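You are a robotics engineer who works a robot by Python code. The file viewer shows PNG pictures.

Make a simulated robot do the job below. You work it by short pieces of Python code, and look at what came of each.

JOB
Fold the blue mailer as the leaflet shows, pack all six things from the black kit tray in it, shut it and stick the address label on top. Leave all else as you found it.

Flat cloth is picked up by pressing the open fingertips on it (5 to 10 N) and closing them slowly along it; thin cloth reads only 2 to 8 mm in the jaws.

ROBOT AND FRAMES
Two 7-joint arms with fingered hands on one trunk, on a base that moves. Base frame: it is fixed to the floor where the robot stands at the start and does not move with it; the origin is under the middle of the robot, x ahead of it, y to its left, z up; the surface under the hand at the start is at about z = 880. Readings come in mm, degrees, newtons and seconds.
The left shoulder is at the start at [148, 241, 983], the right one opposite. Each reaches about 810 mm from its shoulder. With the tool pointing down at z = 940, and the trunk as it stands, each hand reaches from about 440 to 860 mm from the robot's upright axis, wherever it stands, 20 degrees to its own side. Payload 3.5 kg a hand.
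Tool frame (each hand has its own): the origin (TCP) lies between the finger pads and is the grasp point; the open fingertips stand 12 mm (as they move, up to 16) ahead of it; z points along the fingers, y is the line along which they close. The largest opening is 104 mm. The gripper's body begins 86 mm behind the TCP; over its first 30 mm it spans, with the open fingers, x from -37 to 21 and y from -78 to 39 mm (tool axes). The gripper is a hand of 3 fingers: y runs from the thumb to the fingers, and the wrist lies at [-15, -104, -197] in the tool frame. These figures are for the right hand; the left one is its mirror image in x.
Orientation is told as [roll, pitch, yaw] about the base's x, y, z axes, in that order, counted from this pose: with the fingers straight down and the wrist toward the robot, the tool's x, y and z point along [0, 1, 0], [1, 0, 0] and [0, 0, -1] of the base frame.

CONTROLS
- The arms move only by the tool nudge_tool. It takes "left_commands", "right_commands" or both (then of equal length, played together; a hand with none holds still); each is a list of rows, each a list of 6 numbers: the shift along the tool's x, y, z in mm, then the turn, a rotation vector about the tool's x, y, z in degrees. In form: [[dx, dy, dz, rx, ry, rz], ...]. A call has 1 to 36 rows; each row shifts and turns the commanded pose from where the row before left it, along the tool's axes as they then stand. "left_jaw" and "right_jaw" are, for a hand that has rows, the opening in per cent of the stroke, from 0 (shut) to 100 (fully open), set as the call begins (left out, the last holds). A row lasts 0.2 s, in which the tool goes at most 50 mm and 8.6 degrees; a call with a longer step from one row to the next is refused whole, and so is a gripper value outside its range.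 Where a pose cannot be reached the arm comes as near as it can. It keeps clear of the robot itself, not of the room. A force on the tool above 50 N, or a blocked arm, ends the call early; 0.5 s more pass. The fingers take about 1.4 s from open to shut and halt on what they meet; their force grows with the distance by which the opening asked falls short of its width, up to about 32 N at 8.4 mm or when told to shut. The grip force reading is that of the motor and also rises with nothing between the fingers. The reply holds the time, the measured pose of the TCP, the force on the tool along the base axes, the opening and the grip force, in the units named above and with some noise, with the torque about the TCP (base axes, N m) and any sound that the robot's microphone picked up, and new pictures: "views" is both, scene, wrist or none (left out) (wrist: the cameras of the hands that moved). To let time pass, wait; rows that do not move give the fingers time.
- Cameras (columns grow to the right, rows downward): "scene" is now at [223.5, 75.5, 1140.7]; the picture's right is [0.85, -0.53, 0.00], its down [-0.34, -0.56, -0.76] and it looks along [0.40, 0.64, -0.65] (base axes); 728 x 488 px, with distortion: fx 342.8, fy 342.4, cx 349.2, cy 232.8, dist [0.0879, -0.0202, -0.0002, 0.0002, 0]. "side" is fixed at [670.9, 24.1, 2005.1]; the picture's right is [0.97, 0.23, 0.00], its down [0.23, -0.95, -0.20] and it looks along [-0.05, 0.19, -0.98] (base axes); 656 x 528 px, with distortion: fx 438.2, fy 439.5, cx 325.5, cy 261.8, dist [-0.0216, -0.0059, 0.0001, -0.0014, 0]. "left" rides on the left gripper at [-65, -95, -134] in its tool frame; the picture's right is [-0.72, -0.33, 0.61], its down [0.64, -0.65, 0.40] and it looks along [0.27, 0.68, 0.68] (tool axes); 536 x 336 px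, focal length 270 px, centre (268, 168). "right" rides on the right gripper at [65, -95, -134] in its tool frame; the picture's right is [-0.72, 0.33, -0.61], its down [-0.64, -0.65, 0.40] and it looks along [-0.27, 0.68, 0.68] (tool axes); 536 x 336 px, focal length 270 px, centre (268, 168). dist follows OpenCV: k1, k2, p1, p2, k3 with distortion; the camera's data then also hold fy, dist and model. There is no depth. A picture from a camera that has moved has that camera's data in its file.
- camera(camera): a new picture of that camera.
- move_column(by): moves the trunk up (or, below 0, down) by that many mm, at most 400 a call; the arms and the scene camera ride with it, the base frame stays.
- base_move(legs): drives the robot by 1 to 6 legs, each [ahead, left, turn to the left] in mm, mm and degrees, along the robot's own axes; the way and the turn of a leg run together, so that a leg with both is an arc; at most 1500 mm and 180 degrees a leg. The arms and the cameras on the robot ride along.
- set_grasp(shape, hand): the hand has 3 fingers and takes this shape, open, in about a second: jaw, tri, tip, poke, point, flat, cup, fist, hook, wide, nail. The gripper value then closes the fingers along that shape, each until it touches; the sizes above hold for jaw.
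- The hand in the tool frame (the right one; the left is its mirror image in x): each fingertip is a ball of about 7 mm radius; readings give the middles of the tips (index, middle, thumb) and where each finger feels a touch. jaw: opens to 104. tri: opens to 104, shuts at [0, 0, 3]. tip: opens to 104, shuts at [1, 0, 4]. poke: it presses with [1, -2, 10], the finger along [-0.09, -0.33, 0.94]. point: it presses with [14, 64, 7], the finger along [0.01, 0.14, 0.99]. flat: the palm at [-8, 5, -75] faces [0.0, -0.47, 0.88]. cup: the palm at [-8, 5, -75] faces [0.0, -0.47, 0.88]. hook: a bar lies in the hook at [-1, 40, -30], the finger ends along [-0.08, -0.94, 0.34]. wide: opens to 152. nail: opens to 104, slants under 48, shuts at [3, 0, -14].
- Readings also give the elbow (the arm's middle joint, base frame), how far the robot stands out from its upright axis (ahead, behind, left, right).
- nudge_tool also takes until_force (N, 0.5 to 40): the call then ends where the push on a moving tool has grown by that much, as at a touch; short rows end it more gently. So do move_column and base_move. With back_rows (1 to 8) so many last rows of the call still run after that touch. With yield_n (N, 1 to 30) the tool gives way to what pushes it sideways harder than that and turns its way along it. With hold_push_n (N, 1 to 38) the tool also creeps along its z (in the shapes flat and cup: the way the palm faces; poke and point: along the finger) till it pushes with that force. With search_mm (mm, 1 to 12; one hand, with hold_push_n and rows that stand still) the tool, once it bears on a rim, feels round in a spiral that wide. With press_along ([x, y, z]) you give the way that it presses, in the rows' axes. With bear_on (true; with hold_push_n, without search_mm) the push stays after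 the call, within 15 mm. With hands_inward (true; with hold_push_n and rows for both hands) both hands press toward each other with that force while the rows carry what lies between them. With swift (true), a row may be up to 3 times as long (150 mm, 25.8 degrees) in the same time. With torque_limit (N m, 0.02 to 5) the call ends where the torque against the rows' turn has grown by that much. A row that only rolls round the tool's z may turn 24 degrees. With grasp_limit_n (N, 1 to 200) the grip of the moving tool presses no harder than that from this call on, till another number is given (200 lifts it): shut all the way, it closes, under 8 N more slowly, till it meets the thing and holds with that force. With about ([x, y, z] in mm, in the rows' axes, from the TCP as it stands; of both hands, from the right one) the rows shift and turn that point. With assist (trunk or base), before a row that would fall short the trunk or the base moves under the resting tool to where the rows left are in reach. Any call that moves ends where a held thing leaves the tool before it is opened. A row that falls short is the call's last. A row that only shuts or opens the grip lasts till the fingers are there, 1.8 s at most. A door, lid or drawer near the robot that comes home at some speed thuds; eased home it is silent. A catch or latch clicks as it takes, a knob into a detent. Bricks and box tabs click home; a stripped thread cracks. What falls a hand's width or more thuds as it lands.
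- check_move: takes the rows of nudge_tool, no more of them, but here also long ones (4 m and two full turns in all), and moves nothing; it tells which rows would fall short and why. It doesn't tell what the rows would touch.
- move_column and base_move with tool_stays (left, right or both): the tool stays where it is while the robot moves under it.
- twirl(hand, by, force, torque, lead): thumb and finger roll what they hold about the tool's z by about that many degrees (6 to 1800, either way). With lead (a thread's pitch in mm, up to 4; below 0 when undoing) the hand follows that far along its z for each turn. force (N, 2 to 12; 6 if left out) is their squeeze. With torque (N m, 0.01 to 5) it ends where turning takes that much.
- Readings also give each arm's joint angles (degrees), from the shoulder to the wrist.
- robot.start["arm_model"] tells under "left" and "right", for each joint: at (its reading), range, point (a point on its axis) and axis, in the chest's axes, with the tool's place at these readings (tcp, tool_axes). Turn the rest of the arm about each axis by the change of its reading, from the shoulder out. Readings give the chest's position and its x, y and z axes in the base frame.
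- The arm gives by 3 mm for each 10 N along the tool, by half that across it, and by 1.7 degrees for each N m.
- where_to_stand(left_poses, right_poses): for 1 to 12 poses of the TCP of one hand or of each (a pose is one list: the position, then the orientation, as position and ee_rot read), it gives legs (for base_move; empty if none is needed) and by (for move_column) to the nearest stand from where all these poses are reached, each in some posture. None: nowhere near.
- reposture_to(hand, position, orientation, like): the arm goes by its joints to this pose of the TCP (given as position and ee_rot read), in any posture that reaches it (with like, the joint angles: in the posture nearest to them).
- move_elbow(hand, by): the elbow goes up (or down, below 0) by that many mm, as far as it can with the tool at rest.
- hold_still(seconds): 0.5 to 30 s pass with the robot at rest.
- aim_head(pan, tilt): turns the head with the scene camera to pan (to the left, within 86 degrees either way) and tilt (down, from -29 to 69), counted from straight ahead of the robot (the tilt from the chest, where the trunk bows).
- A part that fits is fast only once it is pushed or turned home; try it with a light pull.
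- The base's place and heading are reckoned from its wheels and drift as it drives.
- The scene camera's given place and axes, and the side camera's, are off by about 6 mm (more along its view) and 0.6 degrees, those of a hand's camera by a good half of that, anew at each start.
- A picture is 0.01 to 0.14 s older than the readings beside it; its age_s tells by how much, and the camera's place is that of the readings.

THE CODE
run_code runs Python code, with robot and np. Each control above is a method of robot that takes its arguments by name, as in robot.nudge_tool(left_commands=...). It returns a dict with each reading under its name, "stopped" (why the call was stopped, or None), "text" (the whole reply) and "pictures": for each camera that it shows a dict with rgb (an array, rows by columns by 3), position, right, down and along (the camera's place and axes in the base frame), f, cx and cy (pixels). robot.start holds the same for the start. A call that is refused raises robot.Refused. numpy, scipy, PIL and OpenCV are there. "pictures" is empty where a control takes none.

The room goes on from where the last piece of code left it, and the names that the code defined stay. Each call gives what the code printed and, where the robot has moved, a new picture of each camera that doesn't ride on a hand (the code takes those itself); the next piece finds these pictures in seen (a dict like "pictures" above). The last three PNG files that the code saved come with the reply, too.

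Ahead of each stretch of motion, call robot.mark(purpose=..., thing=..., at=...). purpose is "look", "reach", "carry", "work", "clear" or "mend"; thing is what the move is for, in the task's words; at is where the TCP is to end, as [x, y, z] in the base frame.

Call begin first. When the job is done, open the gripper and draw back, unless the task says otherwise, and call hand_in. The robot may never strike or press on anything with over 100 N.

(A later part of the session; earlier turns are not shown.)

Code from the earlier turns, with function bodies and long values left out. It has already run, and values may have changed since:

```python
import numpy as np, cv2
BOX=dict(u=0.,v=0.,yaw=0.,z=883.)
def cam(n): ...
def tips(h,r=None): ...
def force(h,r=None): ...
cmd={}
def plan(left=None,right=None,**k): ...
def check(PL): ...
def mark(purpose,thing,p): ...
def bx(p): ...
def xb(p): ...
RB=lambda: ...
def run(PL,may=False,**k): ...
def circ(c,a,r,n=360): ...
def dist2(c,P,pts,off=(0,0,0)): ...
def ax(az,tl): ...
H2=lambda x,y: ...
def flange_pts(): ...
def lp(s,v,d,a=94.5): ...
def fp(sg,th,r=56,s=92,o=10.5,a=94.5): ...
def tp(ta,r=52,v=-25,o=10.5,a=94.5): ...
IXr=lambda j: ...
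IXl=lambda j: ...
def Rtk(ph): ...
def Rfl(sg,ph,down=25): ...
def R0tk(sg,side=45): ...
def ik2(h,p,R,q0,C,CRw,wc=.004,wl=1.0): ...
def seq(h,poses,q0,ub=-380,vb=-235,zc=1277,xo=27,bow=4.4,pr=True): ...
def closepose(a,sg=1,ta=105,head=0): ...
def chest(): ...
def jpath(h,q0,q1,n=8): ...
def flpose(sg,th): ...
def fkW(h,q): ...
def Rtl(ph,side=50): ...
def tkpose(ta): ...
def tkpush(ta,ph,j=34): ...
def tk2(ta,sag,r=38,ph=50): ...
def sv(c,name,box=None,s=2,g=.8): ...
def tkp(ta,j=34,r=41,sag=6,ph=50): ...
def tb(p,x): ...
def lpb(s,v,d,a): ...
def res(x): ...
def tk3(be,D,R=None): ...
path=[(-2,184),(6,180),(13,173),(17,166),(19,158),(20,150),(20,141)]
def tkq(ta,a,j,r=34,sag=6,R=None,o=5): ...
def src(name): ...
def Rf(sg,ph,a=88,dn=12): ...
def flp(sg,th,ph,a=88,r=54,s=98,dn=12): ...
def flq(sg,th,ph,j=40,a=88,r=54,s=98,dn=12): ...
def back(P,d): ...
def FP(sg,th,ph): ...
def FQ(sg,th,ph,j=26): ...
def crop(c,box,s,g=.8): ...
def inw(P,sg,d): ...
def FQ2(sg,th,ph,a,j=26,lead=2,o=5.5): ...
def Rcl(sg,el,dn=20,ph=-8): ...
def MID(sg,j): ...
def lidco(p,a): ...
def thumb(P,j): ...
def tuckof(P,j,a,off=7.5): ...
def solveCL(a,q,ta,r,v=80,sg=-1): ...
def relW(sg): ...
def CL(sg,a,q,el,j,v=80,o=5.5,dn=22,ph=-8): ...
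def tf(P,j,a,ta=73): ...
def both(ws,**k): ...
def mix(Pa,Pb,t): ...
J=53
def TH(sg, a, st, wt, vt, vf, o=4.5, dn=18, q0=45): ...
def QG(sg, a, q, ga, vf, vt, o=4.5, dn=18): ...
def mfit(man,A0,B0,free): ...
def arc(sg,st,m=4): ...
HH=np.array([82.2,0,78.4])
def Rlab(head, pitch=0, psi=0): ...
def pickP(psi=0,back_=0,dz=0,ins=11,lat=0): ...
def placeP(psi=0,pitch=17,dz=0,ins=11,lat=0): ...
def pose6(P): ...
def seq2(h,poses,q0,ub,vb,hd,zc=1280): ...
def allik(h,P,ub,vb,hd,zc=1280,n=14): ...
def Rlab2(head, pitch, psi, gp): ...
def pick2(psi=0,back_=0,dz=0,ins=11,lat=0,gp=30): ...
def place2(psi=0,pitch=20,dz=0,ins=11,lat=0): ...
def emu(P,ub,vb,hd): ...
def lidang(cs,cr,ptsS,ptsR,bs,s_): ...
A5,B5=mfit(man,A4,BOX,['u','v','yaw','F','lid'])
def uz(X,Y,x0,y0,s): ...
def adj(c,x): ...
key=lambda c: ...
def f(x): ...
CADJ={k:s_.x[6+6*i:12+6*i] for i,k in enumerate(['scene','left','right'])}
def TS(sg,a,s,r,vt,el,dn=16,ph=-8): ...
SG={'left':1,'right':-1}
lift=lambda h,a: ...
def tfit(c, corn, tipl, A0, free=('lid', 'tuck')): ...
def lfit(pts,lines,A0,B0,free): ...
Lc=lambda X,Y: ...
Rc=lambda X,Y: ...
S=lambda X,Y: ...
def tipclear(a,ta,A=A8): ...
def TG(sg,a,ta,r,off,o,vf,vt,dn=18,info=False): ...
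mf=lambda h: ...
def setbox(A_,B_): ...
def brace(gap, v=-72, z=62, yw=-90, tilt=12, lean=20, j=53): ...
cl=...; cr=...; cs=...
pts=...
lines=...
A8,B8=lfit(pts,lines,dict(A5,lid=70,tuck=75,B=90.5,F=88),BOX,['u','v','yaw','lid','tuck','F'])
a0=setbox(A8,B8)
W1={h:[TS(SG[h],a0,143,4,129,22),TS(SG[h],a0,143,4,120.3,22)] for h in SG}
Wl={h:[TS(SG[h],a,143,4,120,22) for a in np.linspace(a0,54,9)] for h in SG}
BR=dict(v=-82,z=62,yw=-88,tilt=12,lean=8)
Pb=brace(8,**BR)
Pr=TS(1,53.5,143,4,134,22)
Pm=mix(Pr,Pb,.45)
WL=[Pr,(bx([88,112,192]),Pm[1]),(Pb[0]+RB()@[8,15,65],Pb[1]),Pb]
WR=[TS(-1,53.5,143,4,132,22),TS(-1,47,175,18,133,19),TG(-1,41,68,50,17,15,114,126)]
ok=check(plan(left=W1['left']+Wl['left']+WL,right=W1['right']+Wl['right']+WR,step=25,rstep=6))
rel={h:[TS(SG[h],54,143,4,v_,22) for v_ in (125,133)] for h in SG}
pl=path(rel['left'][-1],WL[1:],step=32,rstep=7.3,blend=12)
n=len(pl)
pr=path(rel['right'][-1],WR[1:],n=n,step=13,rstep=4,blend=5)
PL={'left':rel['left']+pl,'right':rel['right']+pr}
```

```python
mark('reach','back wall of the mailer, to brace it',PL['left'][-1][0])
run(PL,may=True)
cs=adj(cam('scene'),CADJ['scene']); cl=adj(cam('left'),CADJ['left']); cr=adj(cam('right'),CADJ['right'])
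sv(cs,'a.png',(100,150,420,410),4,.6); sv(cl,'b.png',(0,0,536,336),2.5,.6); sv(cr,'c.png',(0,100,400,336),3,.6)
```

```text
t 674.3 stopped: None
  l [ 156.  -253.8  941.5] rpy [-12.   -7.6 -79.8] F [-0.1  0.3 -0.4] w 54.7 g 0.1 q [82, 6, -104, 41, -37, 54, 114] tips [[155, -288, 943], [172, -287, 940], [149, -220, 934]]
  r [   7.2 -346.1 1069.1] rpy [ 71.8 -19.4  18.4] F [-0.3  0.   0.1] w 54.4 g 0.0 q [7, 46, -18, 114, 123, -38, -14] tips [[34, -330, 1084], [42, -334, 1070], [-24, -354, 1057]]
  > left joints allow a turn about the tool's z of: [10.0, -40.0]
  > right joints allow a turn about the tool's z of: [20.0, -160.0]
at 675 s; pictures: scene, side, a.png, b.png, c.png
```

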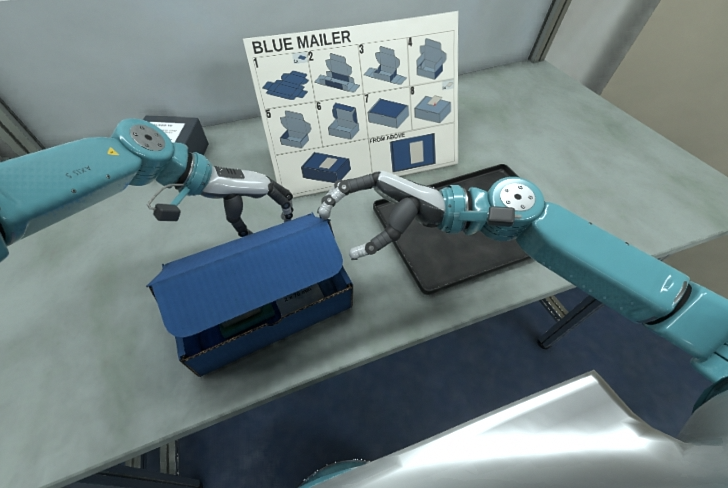

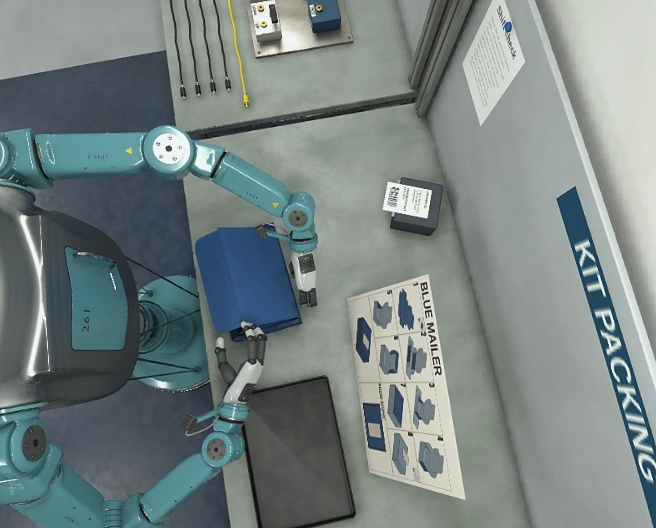

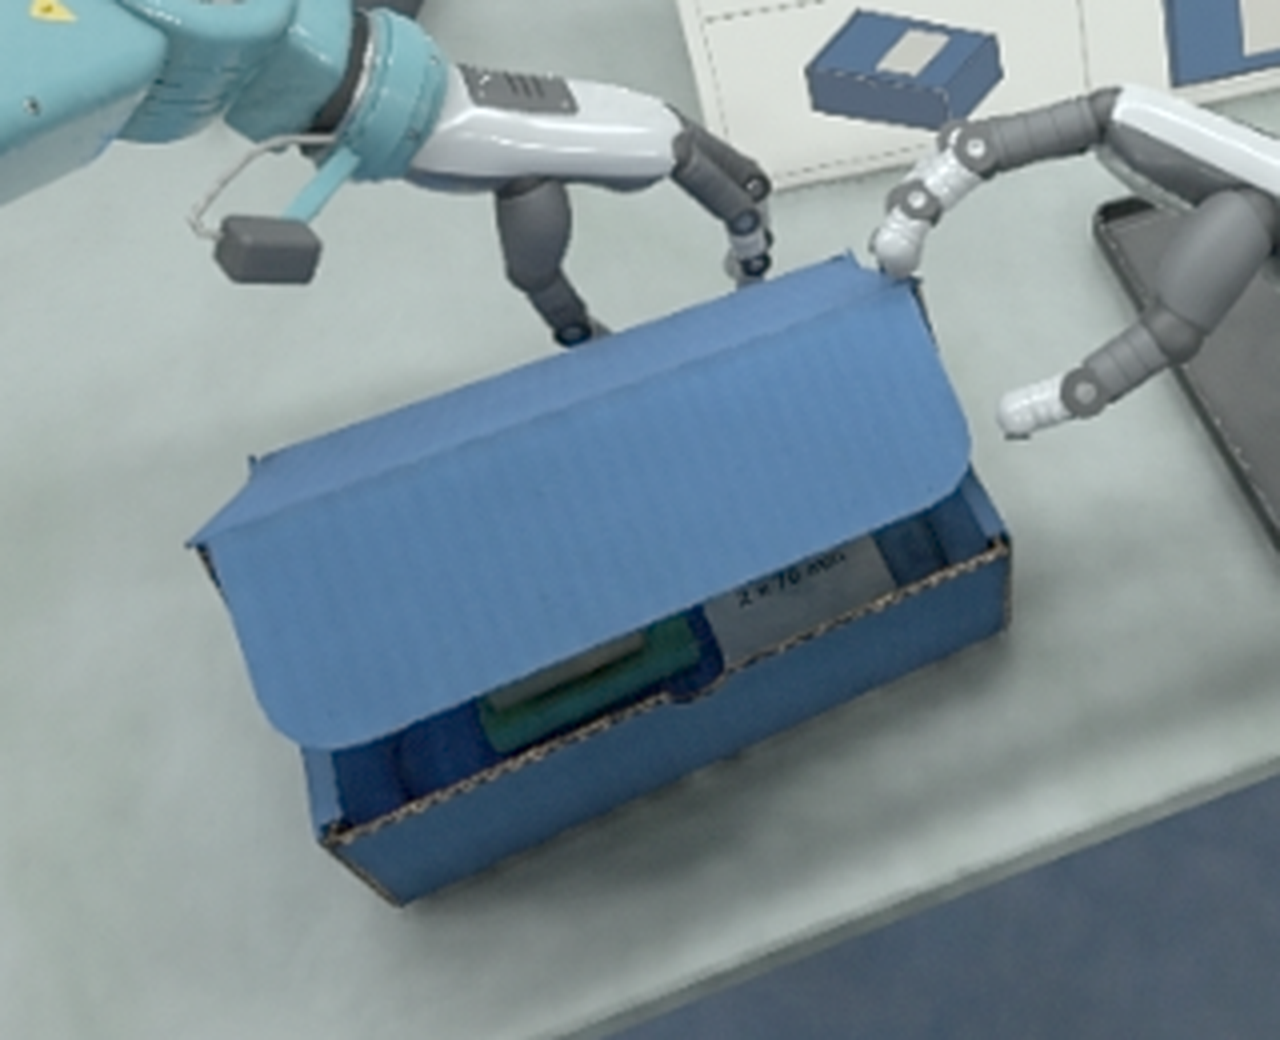

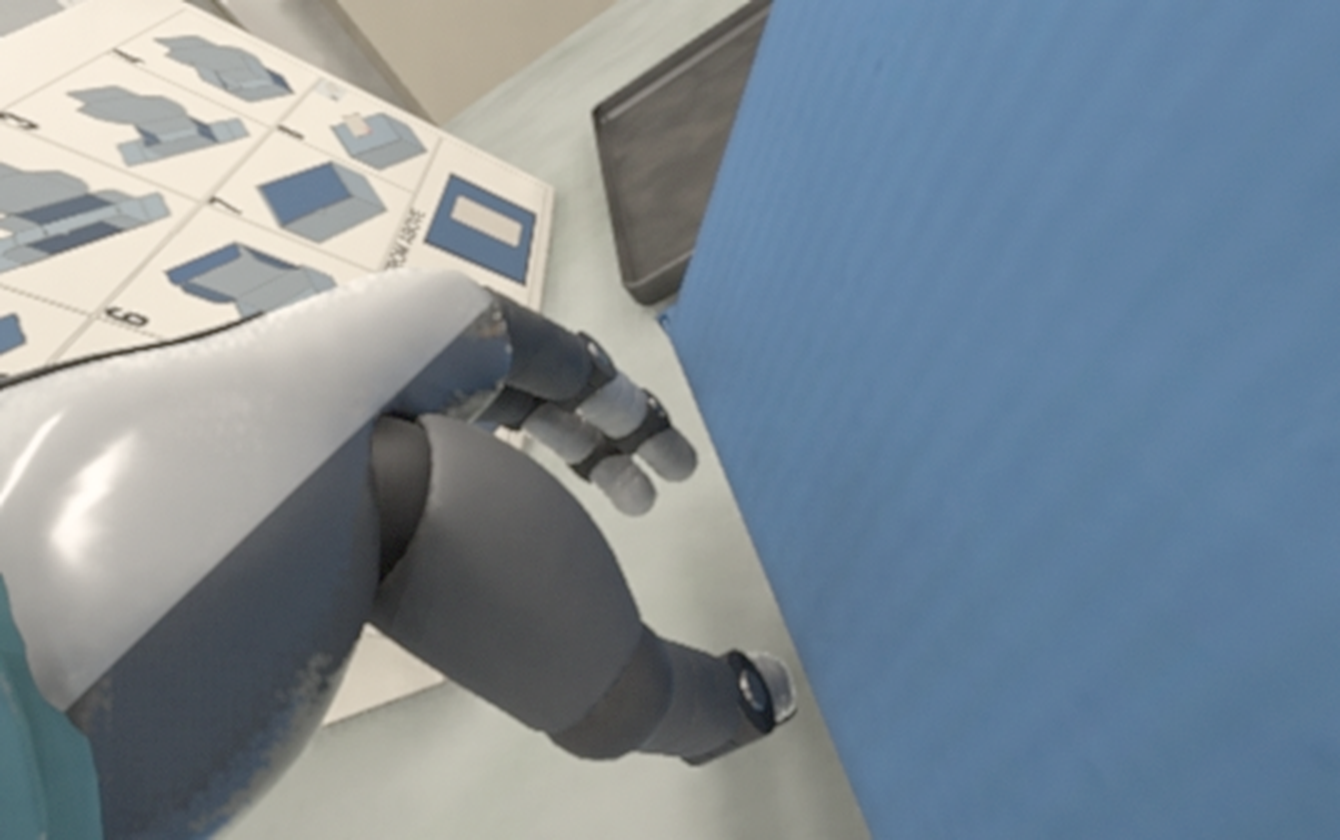

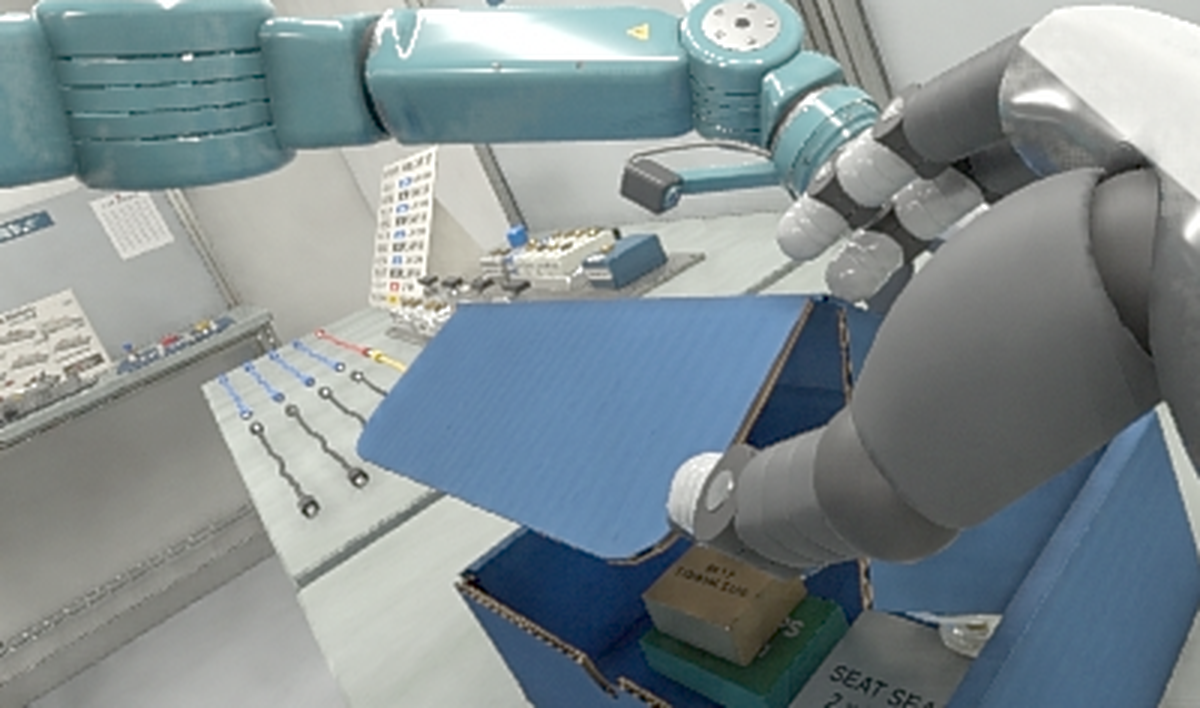

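```python
L2=lambda X,Y:uz(X,Y,0,0,2.5)
pts=[(cs,'SL',(81,203),S(250,458)),(cs,'SR',(81,-203),S(848,249)),(cs,'lid',(318,114),S(186,545)),(cs,'lid',(318,-114),S(921,279)),(cs,'F',(-159.5,122),S(332,841)),(cs,'F',(-159.5,-122),S(1005,547)),(cs,'F',(-81,122),S(400,905)),(cs,'F',(-81,-122),S(1006,626)),
(cr,'tuck',(318,110),Rc(459,306)),(cr,'tuck',(318,-110),Rc(811,299)),(cr,'F',(-159.5,122),Rc(459,587)),(cl,'SR',(81,-203),L2(659,320))]
lines=[(cs,'tuck',(390,90),(390,-90),[S(400,735),S(900,515)]),(cr,'tuck',(318,-110),(375,-110),[Rc(738,440)]),(cr,'tuck',(390,90),(390,-90),[Rc(380,467),Rc(590,554)]),(cr,'F',(-159.5,122),(-159.5,-122),[Rc(575,657)]),(cl,'lid',(159.5,114),(159.5,-114),[L2(700,410),L2(865,830)])]
A8,B8=lfit(pts,lines,dict(A5,lid=46,tuck=69,B=90.5,F=87),BOX,['u','v','yaw','lid','tuck','F'])
A9,B9=lfit(pts,lines,A8,B8,['u','v','yaw','lid','tuck','F','B'])
a0=setbox(A9,B9); print(HH,[xb(p).round(1) for p in tips('left')],[lidco(p,a0).round(1) for p in tips('right')])
```

```text
a=42.9 {'u': 50.6, 'v': -217.6, 'yaw': 6.6, 'lid': 46.6, 'tuck': 67.6, 'F': 85.6} [ 0.4 -0.4 -0.6  0.2  0.8 -0.4 -0.  -0.  -0.1  1.   0.4  0.2  1.9 -1.1
 -1.7  0.5  1.1  0.   0.2 -0.9 -1.1 -1.8  0.7  2.5 -1.5  0.7  0.3  0.6
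  0.9 -0.9 -1.1  0.8]
a=42.9 {'u': 50.1, 'v': -217.7, 'yaw': 6.7, 'lid': 47.0, 'tuck': 67.4, 'F': 85.9, 'B': 90.1} [ 0.4 -0.2 -0.5  0.4  0.9 -0.4 -0.1 -0.  -0.   1.   0.4  0.2  2.  -0.8
 -1.6  0.7  1.1  0.1  0.3 -0.8 -1.1 -1.8  1.2  2.2 -1.5  0.6  0.3  0.6
  0.8 -0.9 -1.2  0.6]
[80.85475263  0.         78.49986563] [array([ 96.1, -82.5,  61.6]), array([113.3, -83.2,  58.4]), array([ 98.3, -13.9,  52.1])] [array([   6.3, -110. ,  -16. ]), array([  -9.3, -114.8,  -11. ]), array([  31.7, -126.6,   44.8])]
at 675 s; pictures: none, as the robot has not moved
```

```python
Ta=[(a0,67.4,54,18.5,13,110,122),(a0,67.4,54,18,13,88,91),(42.3,69,54,12.5,13,85,88)]
Tb=[(42.3-3.8*t,69+16*t,54,12,13,84,88) for t in np.arange(1,6)/5]
Pb2=(cmd['left'][0]+RB()@[-7.7,0,0],cmd['left'][1])
pr=path(cmd['right'],[TG(-1,*w) for w in Ta],step=12,rstep=4,blend=3,ease=False); n=len(pr)
PL={'right':pr+[TG(-1,*w) for w in Tb],'left':path(cmd['left'],[Pb2],n=n)+[Pb2]*len(Tb)}
if check(PL):
    mark('work','tuck of the mailer, with the back wall braced',PL['right'][-1][0])
    run(PL,may=True)
    cs=adj(cam('scene'),CADJ['scene']); cr=adj(cam('right'),CADJ['right'])
    sv(cs,'a.png',(100,150,420,410),4,.6); sv(cr,'c.png',(0,100,400,336),3,.6)
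```

```text
check(10 rows): every row is in reach
t 677.1 stopped: None
  l [ 146.9 -255.4  940.7] rpy [-12.   -7.5 -79.8] F [ 0.7 -0.1  0.1] w 54.7 g 0.1 q [82, 8, -105, 46, -38, 51, 116] tips [[146, -291, 942], [163, -289, 939], [140, -222, 933]]
  r [  -1.1 -310.7 1047.6] rpy [ 71.8 -38.1  12.1] F [-2.1  0.2  0.7] w 55.6 g 0.0 q [-2, 29, -13, 112, 124, -40, -42] tips [[21, -299, 1071], [33, -303, 1060], [-30, -314, 1025]]
  > left_touch: [[-11.9, 34.0, 5.1], -, -]
  > right_touch: [-, -, [-5.9, -36.2, 7.8]]
  > left joints allow a turn about the tool's z of: [10.0, -40.0]
  > right joints allow a turn about the tool's z of: [20.0, -160.0]
at 678 s; pictures: scene, side, a.png, c.png
```

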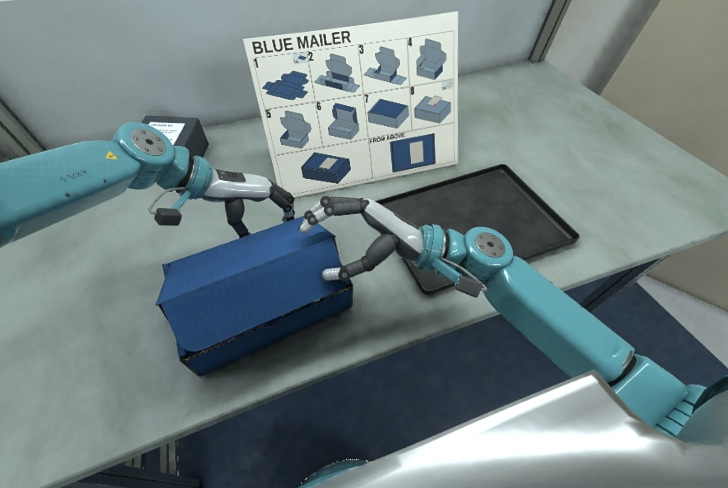

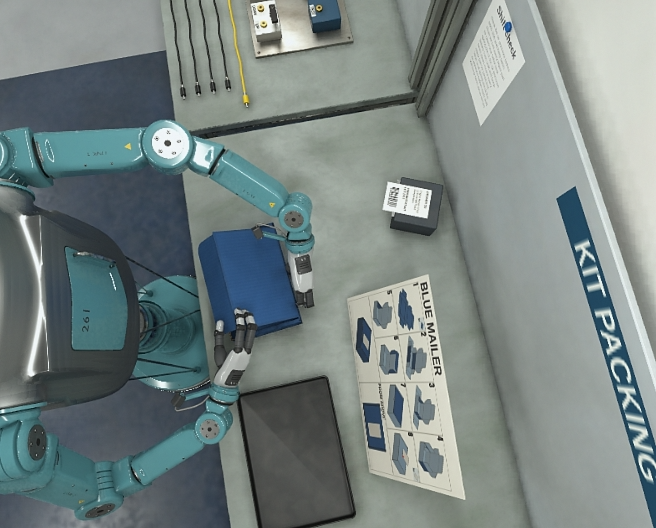

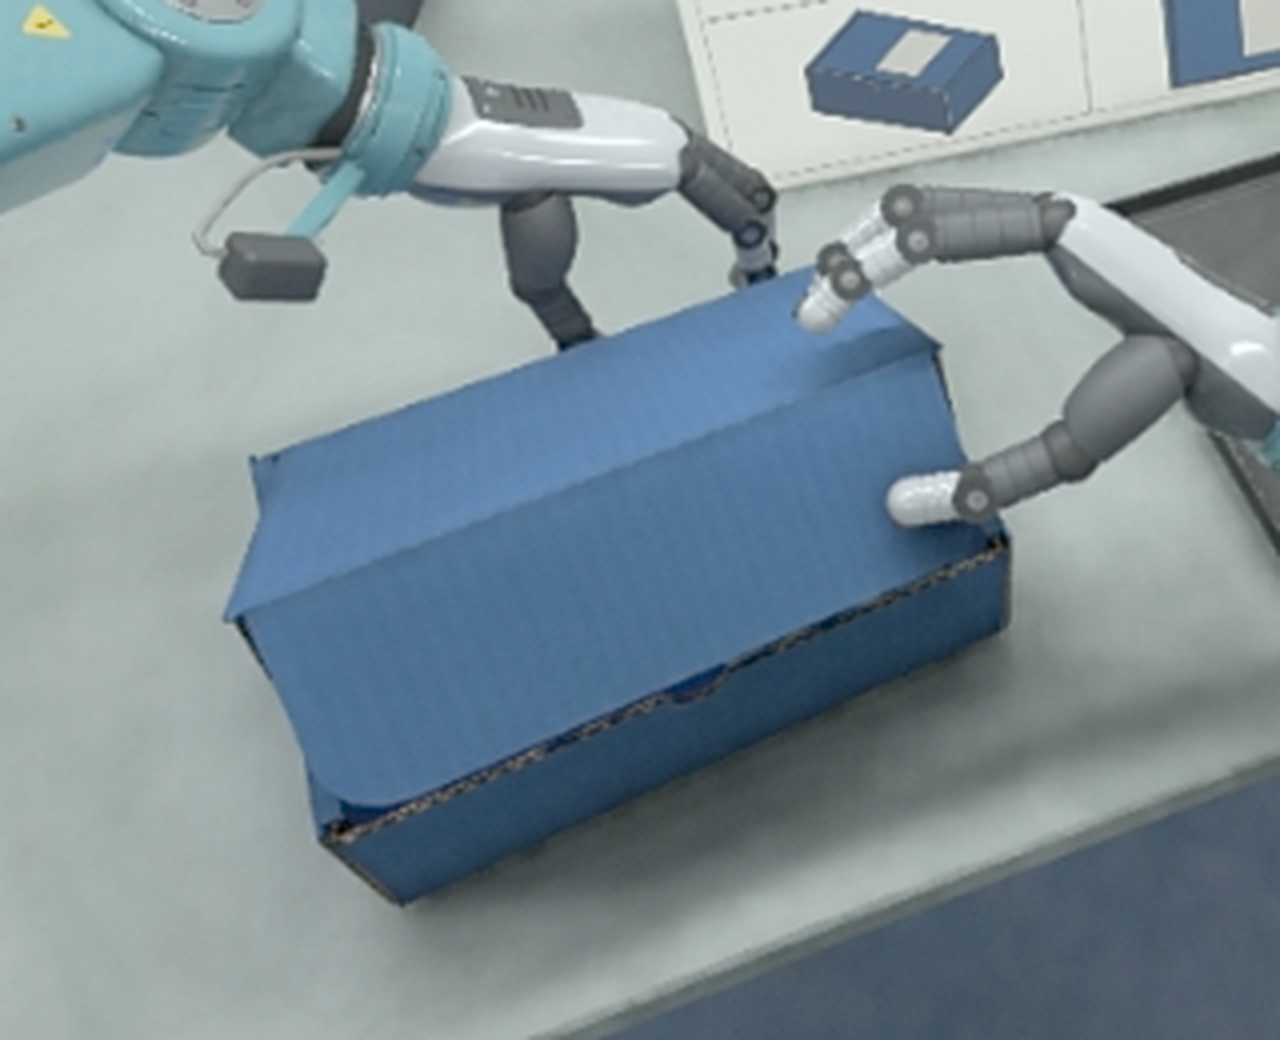

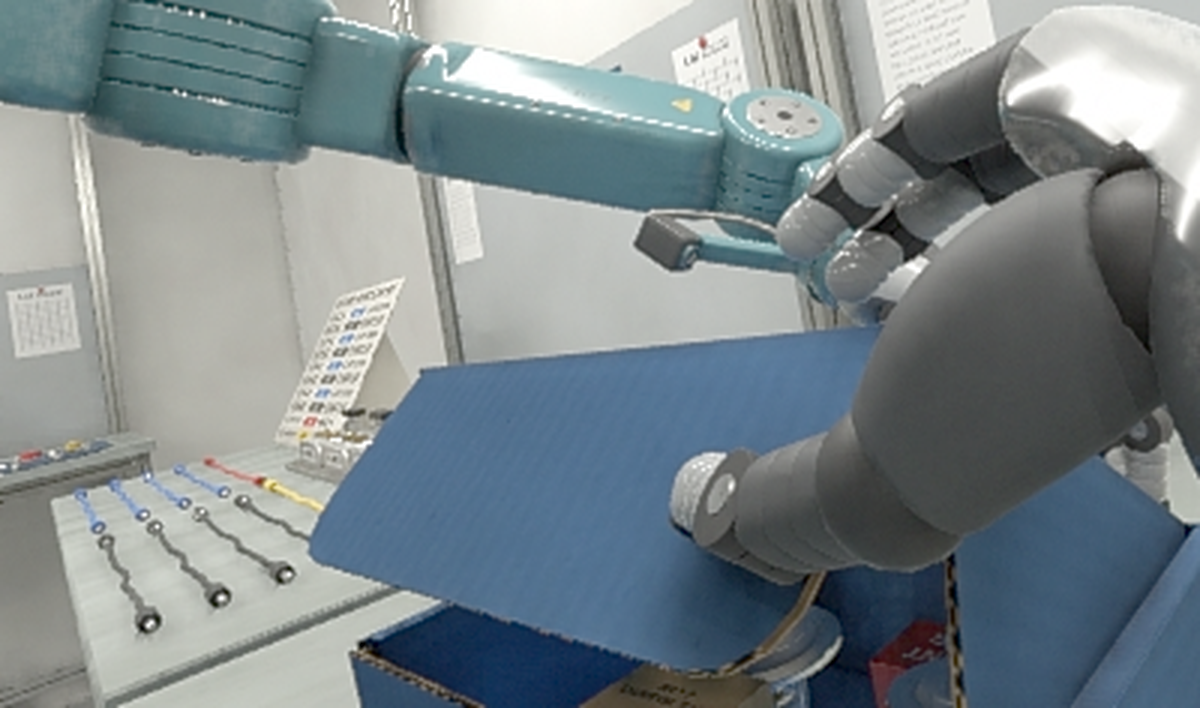

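```python
pts=[(cs,'SL',(81,203),S(250,458)),(cs,'lid',(318,114),S(224,620)),(cs,'lid',(318,-114),S(942,347)),(cs,'F',(-159.5,122),S(332,841)),(cs,'F',(-159.5,-122),S(1005,547)),(cs,'F',(-81,122),S(400,905)),(cs,'F',(-81,-122),S(1006,626)),
(cr,'tuck',(318,110),Rc(422,371)),(cr,'F',(-159.5,122),Rc(351,657))]
lines=[(cs,'tuck',(390,90),(390,-90),[S(420,794),S(700,673)]),(cr,'tuck',(318,110),(318,-110),[Rc(870,327)]),(cr,'tuck',(390,90),(390,-90),[Rc(340,571),Rc(660,664)]),(cr,'F',(-159.5,122),(-159.5,-122),[Rc(450,700)])]
A8,B8=lfit(pts,lines,dict(A5,lid=55,tuck=82,B=90.3,F=86),BOX,['u','v','yaw','lid','tuck','F'])
a0=setbox(A8,B8); t=np.radians(A8['tuck'])
for p in (tips('right')[2],thumb(cmd['right'],J)):
    al,v_,d_=lidco(p,a0); print('r',round(al*np.cos(t)+d_*np.sin(t),1),'off',round(al*np.sin(t)-d_*np.cos(t),1),'v',round(v_))
print('finger',lidco(tips('right')[1],a0).round(1),tipclear(a0,A8['tuck'],A8),[xb(p).round(1) for p in tips('left')])
for a in (29,27,26,24): print(a,[(ta,)+tipclear(a,ta,A8) for ta in (100,104,107,110)])
```

```text
a=34.2 {'u': 50.2, 'v': -217.3, 'yaw': 6.8, 'lid': 55.5, 'tuck': 75.4, 'F': 85.9} [ 0.2  0.1  0.3 -0.5 -0.5 -0.7 -0.   1.1  0.1  0.   2.  -0.7 -1.9  0.5
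  0.  -0.4 -1.8 -3.3  0.7  0.1 -0.2 -0.2  0.5 -1.8]
r 46.5 off 8.2 v -86
r 43.3 off 9.6 v -88
finger [-13.2 -83.3 -22.1] (np.float64(-18.2), np.float64(41.6)) [array([ 86.8, -84.9,  60.3]), array([103.8, -84.3,  57.5]), array([ 88.9, -15. ,  51.4])]
29 [(100, np.float64(2.7), np.float64(8.8)), (104, np.float64(7.4), np.float64(7.3)), (107, np.float64(11.0), np.float64(6.4)), (110, np.float64(14.7), np.float64(5.7))]
27 [(100, np.float64(2.1), np.float64(3.1)), (104, np.float64(6.9), np.float64(1.8)), (107, np.float64(10.5), np.float64(1.1)), (110, np.float64(14.2), np.float64(0.5))]
26 [(100, np.float64(1.9), np.float64(0.3)), (104, np.float64(6.7), np.float64(-0.9)), (107, np.float64(10.3), np.float64(-1.6)), (110, np.float64(14.0), np.float64(-2.1))]
24 [(100, np.float64(1.6), np.float64(-5.4)), (104, np.float64(6.4), np.float64(-6.4)), (107, np.float64(10.1), np.float64(-7.0)), (110, np.float64(13.8), np.float64(-7.4))]
at 678 s; pictures: none, as the robot has not moved
```

```python
R1=[(34.2,84,44,8.5,19,84,88),(34,92,44,8,16.5,84,88),(33,99,44,7.5,14,84,88),(31.3,104,44,7.5,11,84,88),(29,106,44,7.5,8.5,84,88),(26,107,44,7.5,7.5,84,88),(22.5,105,44,7.5,7,84,88)]
qq=TG(-1,*R1[-1],info=True)[0]; print(qq,[TG(-1,*w,info=True).round(0) for w in R1])
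R2=[(19,qq,41,84,88,7),(15,qq,30.5,84,88,7),(11.5,qq,20.5,84,88,7),(9,qq,14,84,88,7)]
PL={'right':[TG(-1,*w) for w in R1]+[QG(-1,*w) for w in R2]}
print([xb(thumb(P,J))[[0,2]].round(0).tolist() for P in [cmd['right']]+PL['right']])
if check(PL):
    mark('work','tuck into the front wall',PL['right'][-1][0])
    r=run(PL,may=True)
    cs=adj(cam('scene'),CADJ['scene']); cr=adj(cam('right'),CADJ['right'])
    sv(cs,'a.png',(100,150,420,410),4,.6); sv(cr,'c.png',(0,100,400,336),3,.6)
```

```text
52.71913509897107 [array([21., 36., -5.]), array([30., 34., -5.]), array([39., 32., -5.]), array([47., 29., -5.]), array([52., 28., -5.]), array([54., 30., -5.]), array([53., 33., -5.])]
[[-89.0, 146.0], [-85.0, 139.0], [-81.0, 134.0], [-77.0, 128.0], [-75.0, 121.0], [-75.0, 114.0], [-76.0, 106.0], [-79.0, 97.0], [-83.0, 93.0], [-88.0, 94.0], [-92.0, 95.0], [-93.0, 96.0]]
check(11 rows): every row is in reach
t 681.1 stopped: None
  l [ 147.  -255.4  940.6] rpy [-12.   -7.5 -79.6] F [ 0.3 -0.7  0.1] w 55.2 g 0.1 q [82, 8, -105, 46, -38, 51, 116] tips [[147, -291, 942], [163, -289, 939], [140, -220, 932]]
  r [   3.7 -311.5  986.6] rpy [ 72.  -13.6  11.5] F [ 0.9 -0.1  1.7] w 55.1 g 0.1 q [3, 40, -26, 109, 116, -29, -16] tips [[33, -299, 998], [40, -303, 985], [-31, -316, 977]]
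  > left_touch: [[-11.4, 33.7, 4.7], -, -]
  > right_touch: [-, [-14.6, 34.4, 10.1], -]
  > right joints allow a turn about the tool's z of: [10.0, -160.0]
at 683 s; pictures: scene, side, a.png, c.png
```

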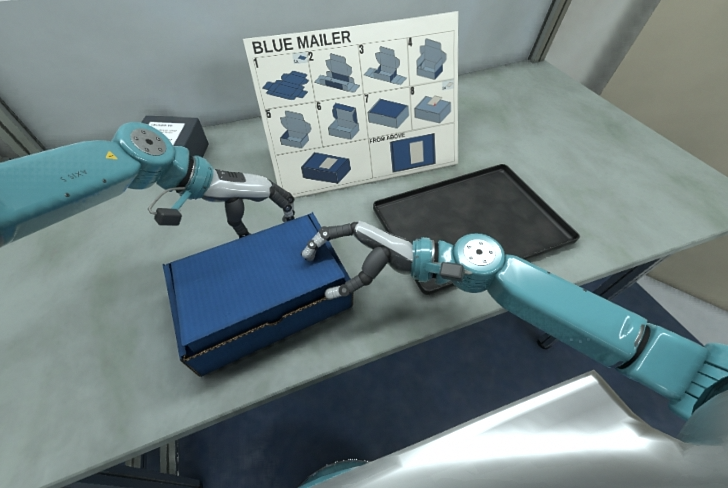

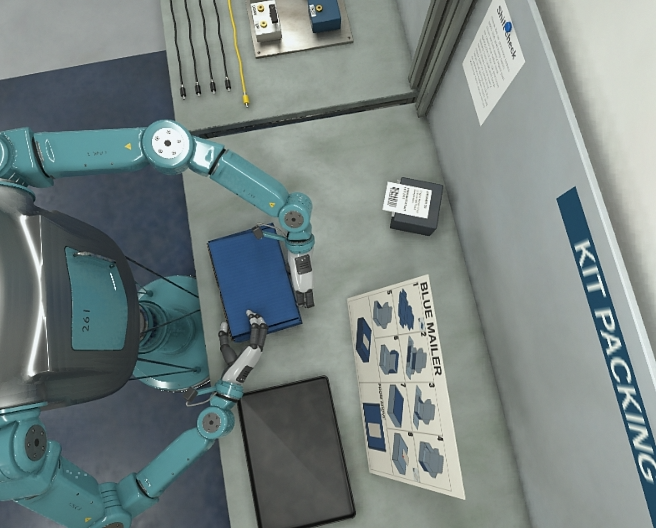

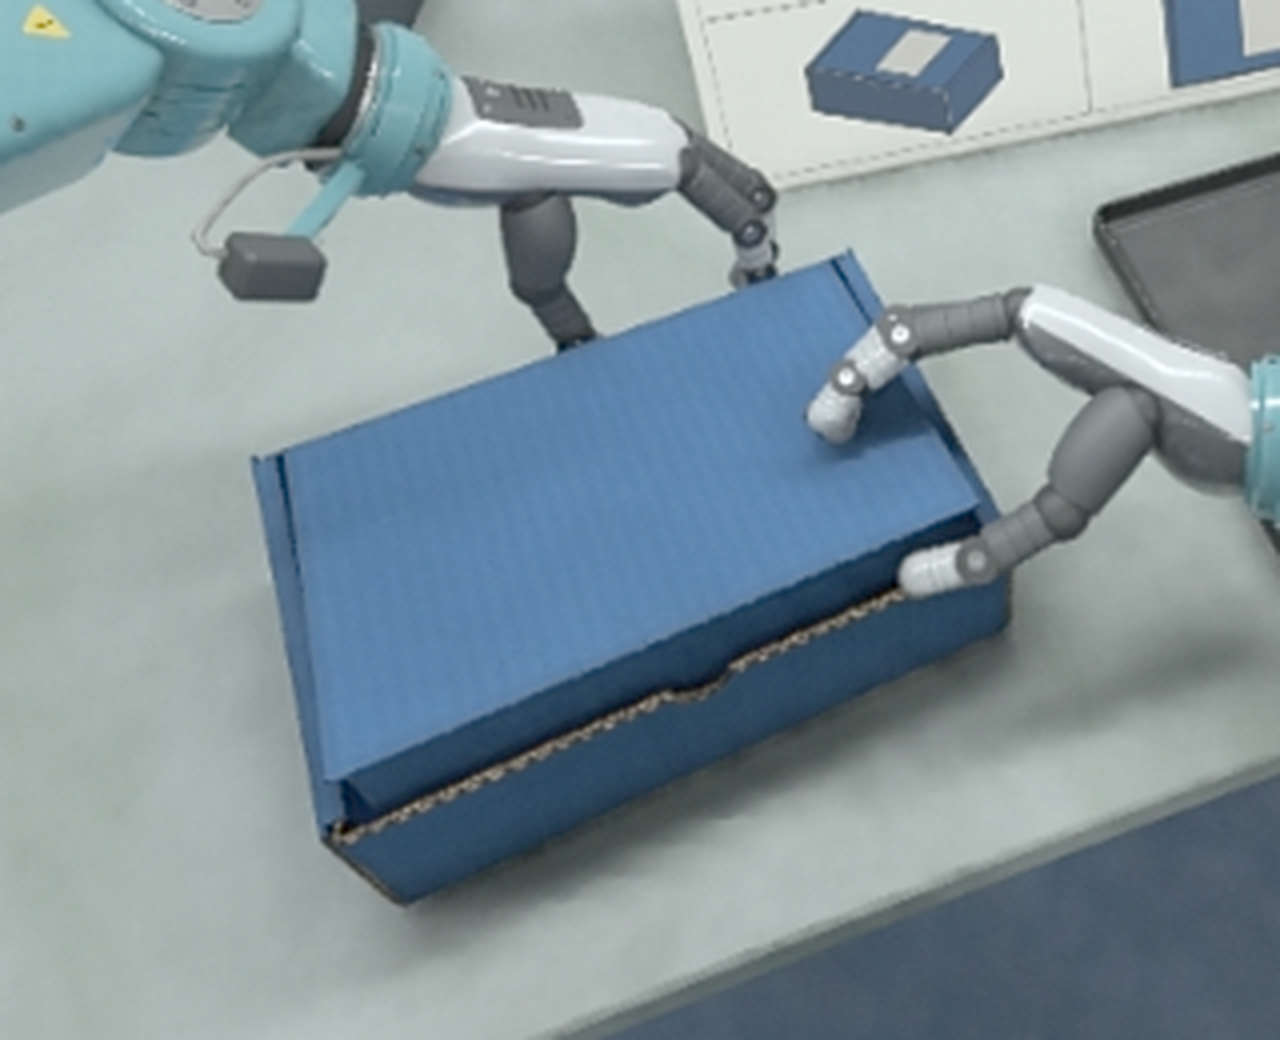

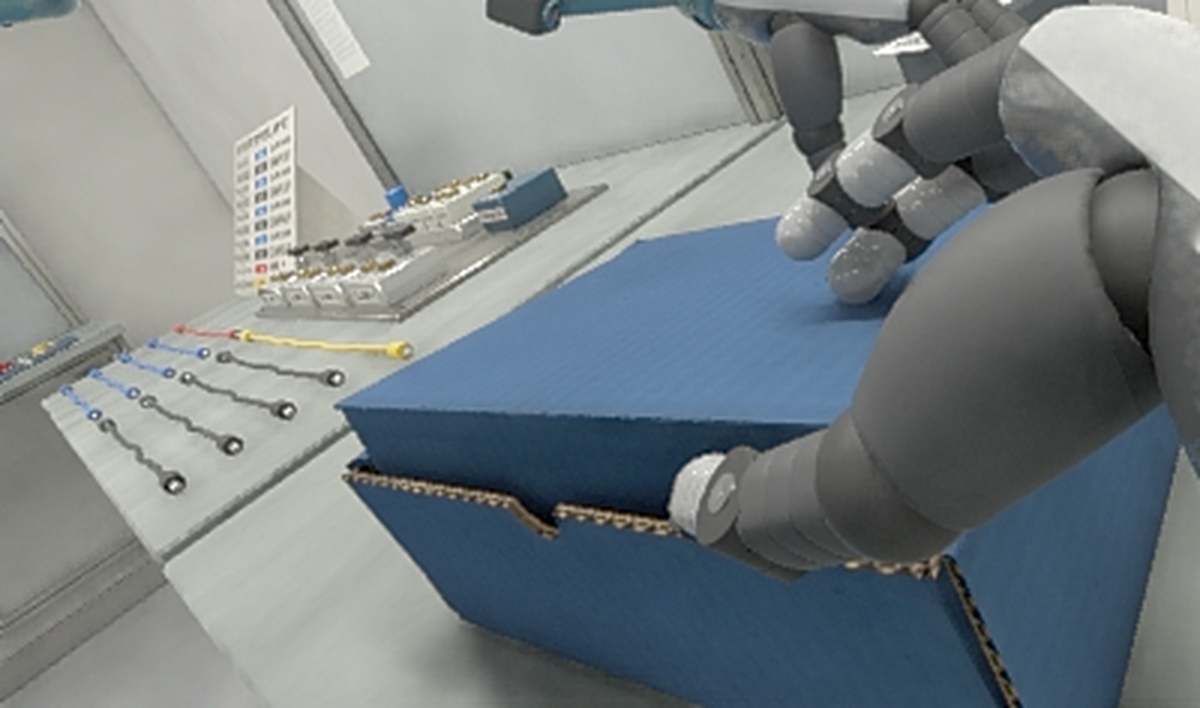

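```python
R2=[(6.5,qq,8,84,88,7),(4,qq,2,84,88,7),(2,qq,-3,84,88,7),(.5,qq,-6,84,88,7),(-.5,qq,-7,84,88,6.5)]
PL={'right':[QG(-1,*w) for w in R2]}; PL['right']+=[PL['right'][-1]]*4
if check(PL):
    mark('work','lid of the mailer, pressed home',PL['right'][-1][0])
    r=run(PL,may=True); print(mf('right').round(2),xb(tips('right')[1]).round(1),xb(cmd['right'][0]+cmd['right'][1]@MID(-1,J)).round(1))
    cs=adj(cam('scene'),CADJ['scene']); cr=adj(cam('right'),CADJ['right'])
    sv(cs,'a.png',(100,150,420,410),4,.6); sv(cr,'c.png',(0,100,400,336),3,.6)
```

```text
check(9 rows): every row is in reach
t 686.5 stopped: None
  l [ 147.  -255.3  940.7] rpy [-12.   -7.4 -79.8] F [ 0.5 -0.2 -0.3] w 55.4 g 0.0 q [82, 8, -105, 46, -38, 51, 116] tips [[146, -291, 942], [163, -289, 939], [140, -220, 932]]
  r [   2.  -310.2  975.4] rpy [72.  -2.2 11.5] F [ 0.6  0.4 -0.2] w 55.1 g 0.1 q [10, 46, -36, 110, 109, -24, 4] tips [[33, -297, 981], [35, -304, 966], [-33, -315, 973]]
  > left_mean force: [0.12, -0.02, 0.03]
  > right_mean force: [0.23, 0.79, 1.66]
  > right_touch: [-, [-15.7, 34.6, 9.8], -]
  > right joints allow a turn about the tool's z of: [0.0, -170.0]
[0.54 0.62 1.66] [-24.9 -84.1  84. ] [-25.2 -84.   84.1]
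at 687 s; pictures: scene, side, a.png, c.png
```

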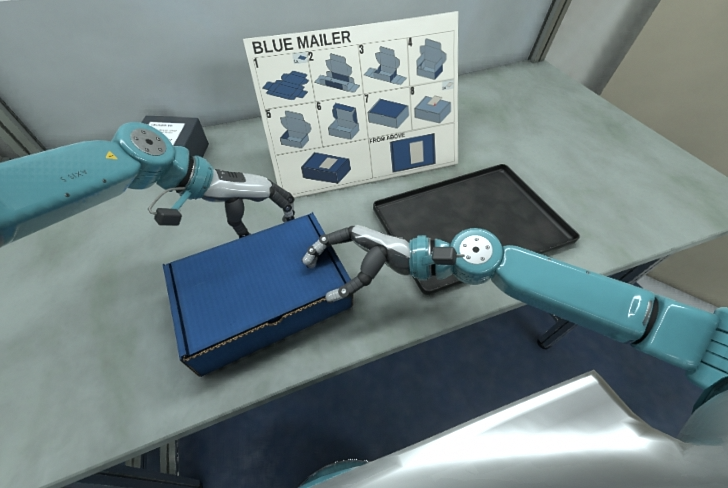

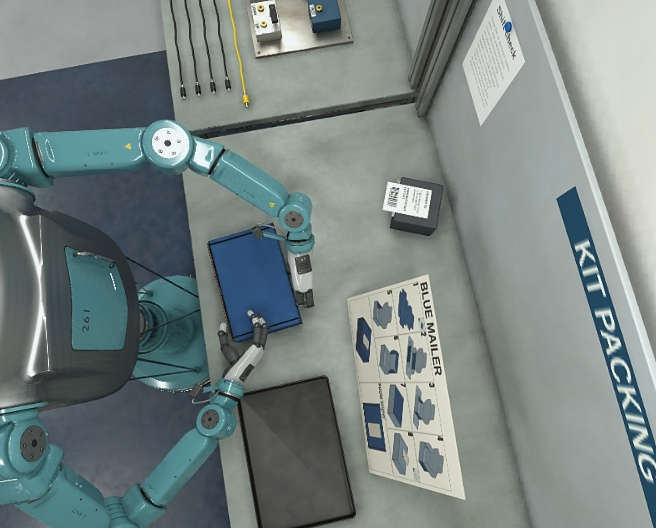

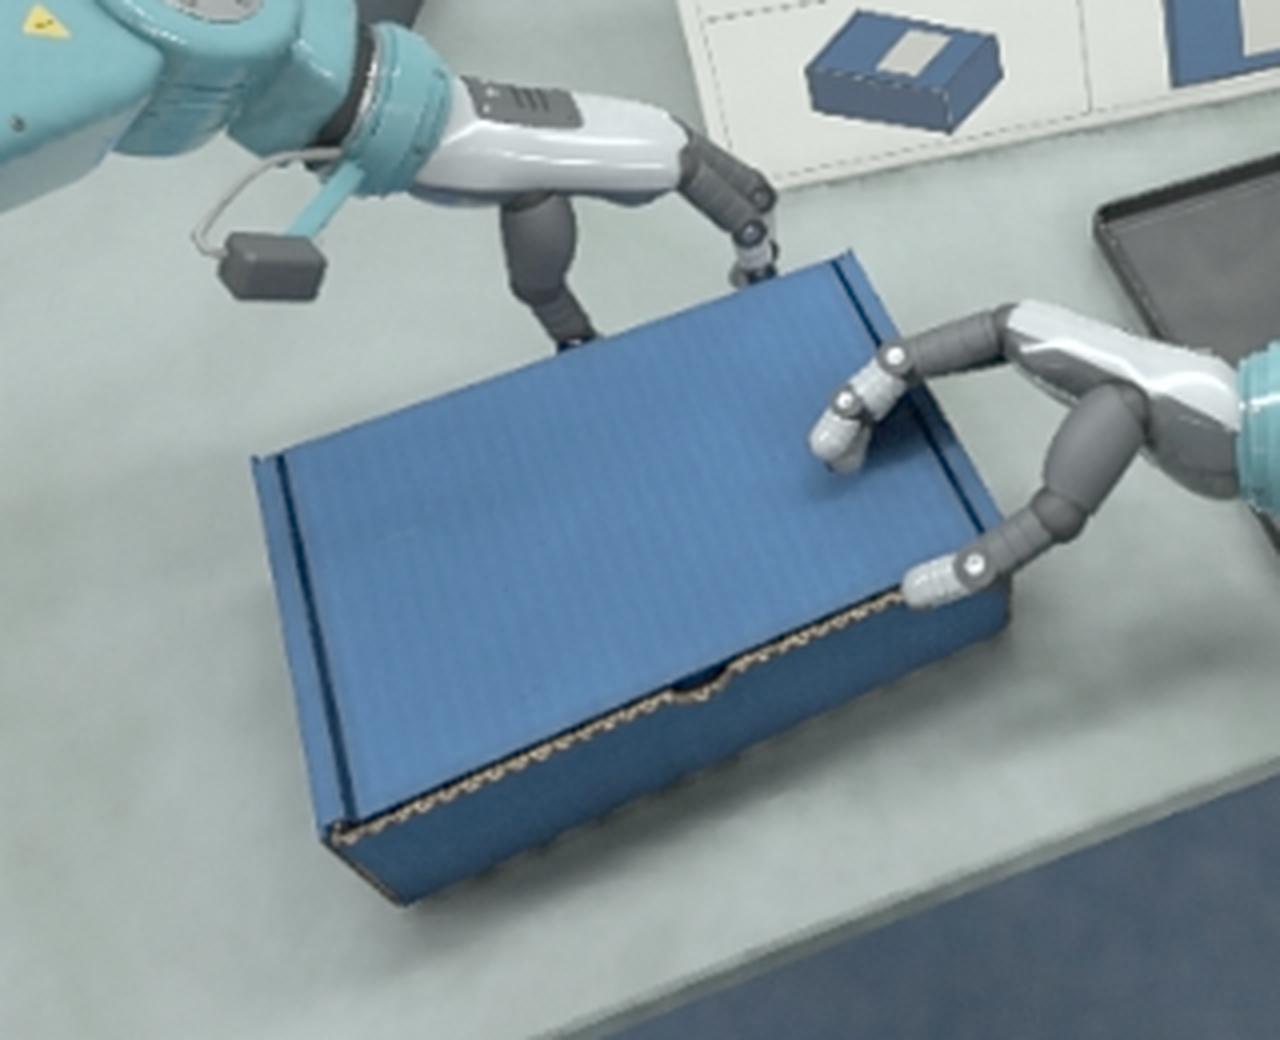

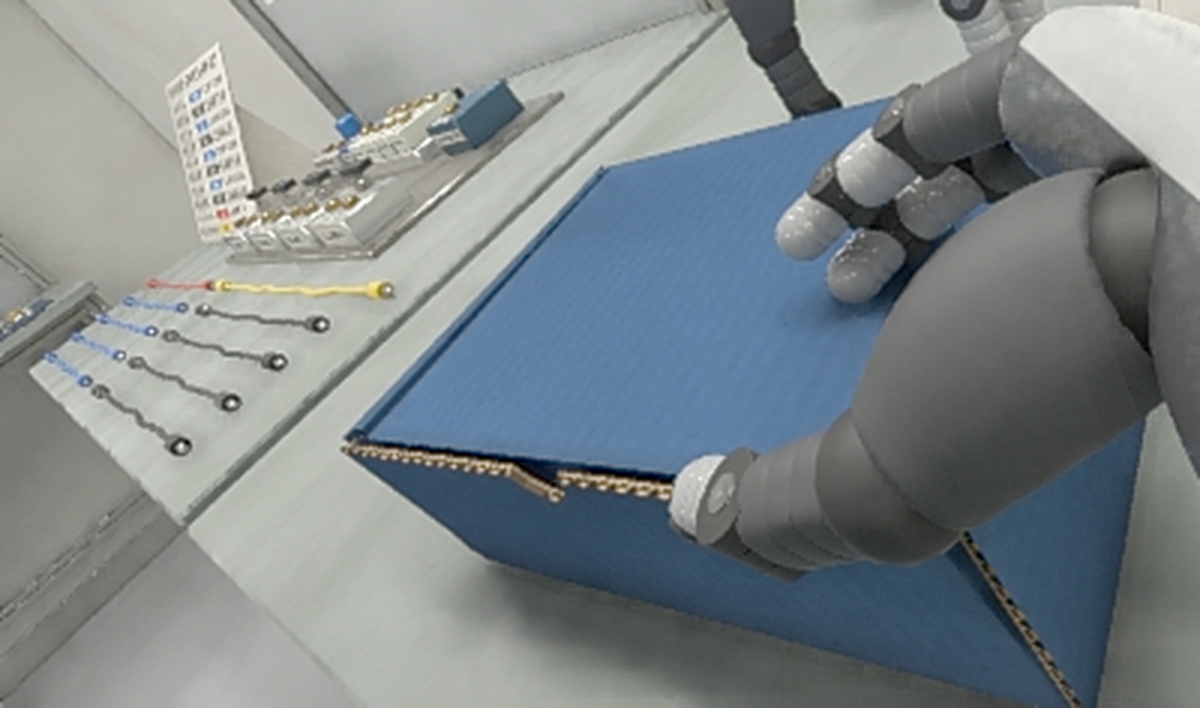

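```python
last=robot.hold_still(seconds=6); print(mf('right').round(2))
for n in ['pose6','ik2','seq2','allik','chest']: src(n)
print([ (k,v) for k,v in last.items() if k.startswith(('stands','chest','trunk','robot x'))])
print(robot.start['arm_model']['left']['range'])
print(robot.where_to_stand(left_poses=[pose6(pick2(0,60,0)),pose6(pick2(0)),pose6(pick2(0,0,60))])['text'])
print(robot.where_to_stand(left_poses=[pose6(place2(0,20,40)),pose6(place2(0,20,0))])['text'])
```

```text
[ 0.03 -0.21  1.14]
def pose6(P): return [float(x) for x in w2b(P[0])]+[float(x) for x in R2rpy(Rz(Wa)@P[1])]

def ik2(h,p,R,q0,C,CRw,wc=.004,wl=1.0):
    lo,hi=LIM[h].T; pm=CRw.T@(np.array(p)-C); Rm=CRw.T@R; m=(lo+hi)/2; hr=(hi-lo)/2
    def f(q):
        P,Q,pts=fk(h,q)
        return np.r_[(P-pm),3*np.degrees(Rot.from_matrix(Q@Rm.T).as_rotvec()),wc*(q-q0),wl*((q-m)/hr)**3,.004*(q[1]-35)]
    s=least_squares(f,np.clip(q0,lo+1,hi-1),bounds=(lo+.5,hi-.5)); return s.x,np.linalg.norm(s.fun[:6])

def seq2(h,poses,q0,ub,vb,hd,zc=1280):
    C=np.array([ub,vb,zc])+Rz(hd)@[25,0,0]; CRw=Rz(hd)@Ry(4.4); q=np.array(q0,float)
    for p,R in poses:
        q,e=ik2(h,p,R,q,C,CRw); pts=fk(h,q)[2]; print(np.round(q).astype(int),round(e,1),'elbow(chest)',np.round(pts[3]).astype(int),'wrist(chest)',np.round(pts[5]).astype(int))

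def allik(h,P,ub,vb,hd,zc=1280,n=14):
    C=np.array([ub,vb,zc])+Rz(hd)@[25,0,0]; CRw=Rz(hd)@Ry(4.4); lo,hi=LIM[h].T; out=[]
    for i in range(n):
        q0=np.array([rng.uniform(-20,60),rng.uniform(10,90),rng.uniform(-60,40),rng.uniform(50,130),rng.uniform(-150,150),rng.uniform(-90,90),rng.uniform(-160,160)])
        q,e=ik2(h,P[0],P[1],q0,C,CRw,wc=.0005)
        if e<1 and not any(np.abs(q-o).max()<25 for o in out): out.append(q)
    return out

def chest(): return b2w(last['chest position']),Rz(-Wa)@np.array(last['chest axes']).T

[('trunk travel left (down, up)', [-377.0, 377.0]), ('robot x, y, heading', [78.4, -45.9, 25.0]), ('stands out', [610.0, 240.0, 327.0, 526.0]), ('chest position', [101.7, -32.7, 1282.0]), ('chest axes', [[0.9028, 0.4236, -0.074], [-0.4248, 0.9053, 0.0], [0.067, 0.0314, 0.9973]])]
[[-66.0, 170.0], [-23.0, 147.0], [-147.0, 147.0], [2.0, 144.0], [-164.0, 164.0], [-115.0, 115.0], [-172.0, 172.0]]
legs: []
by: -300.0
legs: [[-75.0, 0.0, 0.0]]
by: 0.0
at 693 s; pictures: scene, side
```

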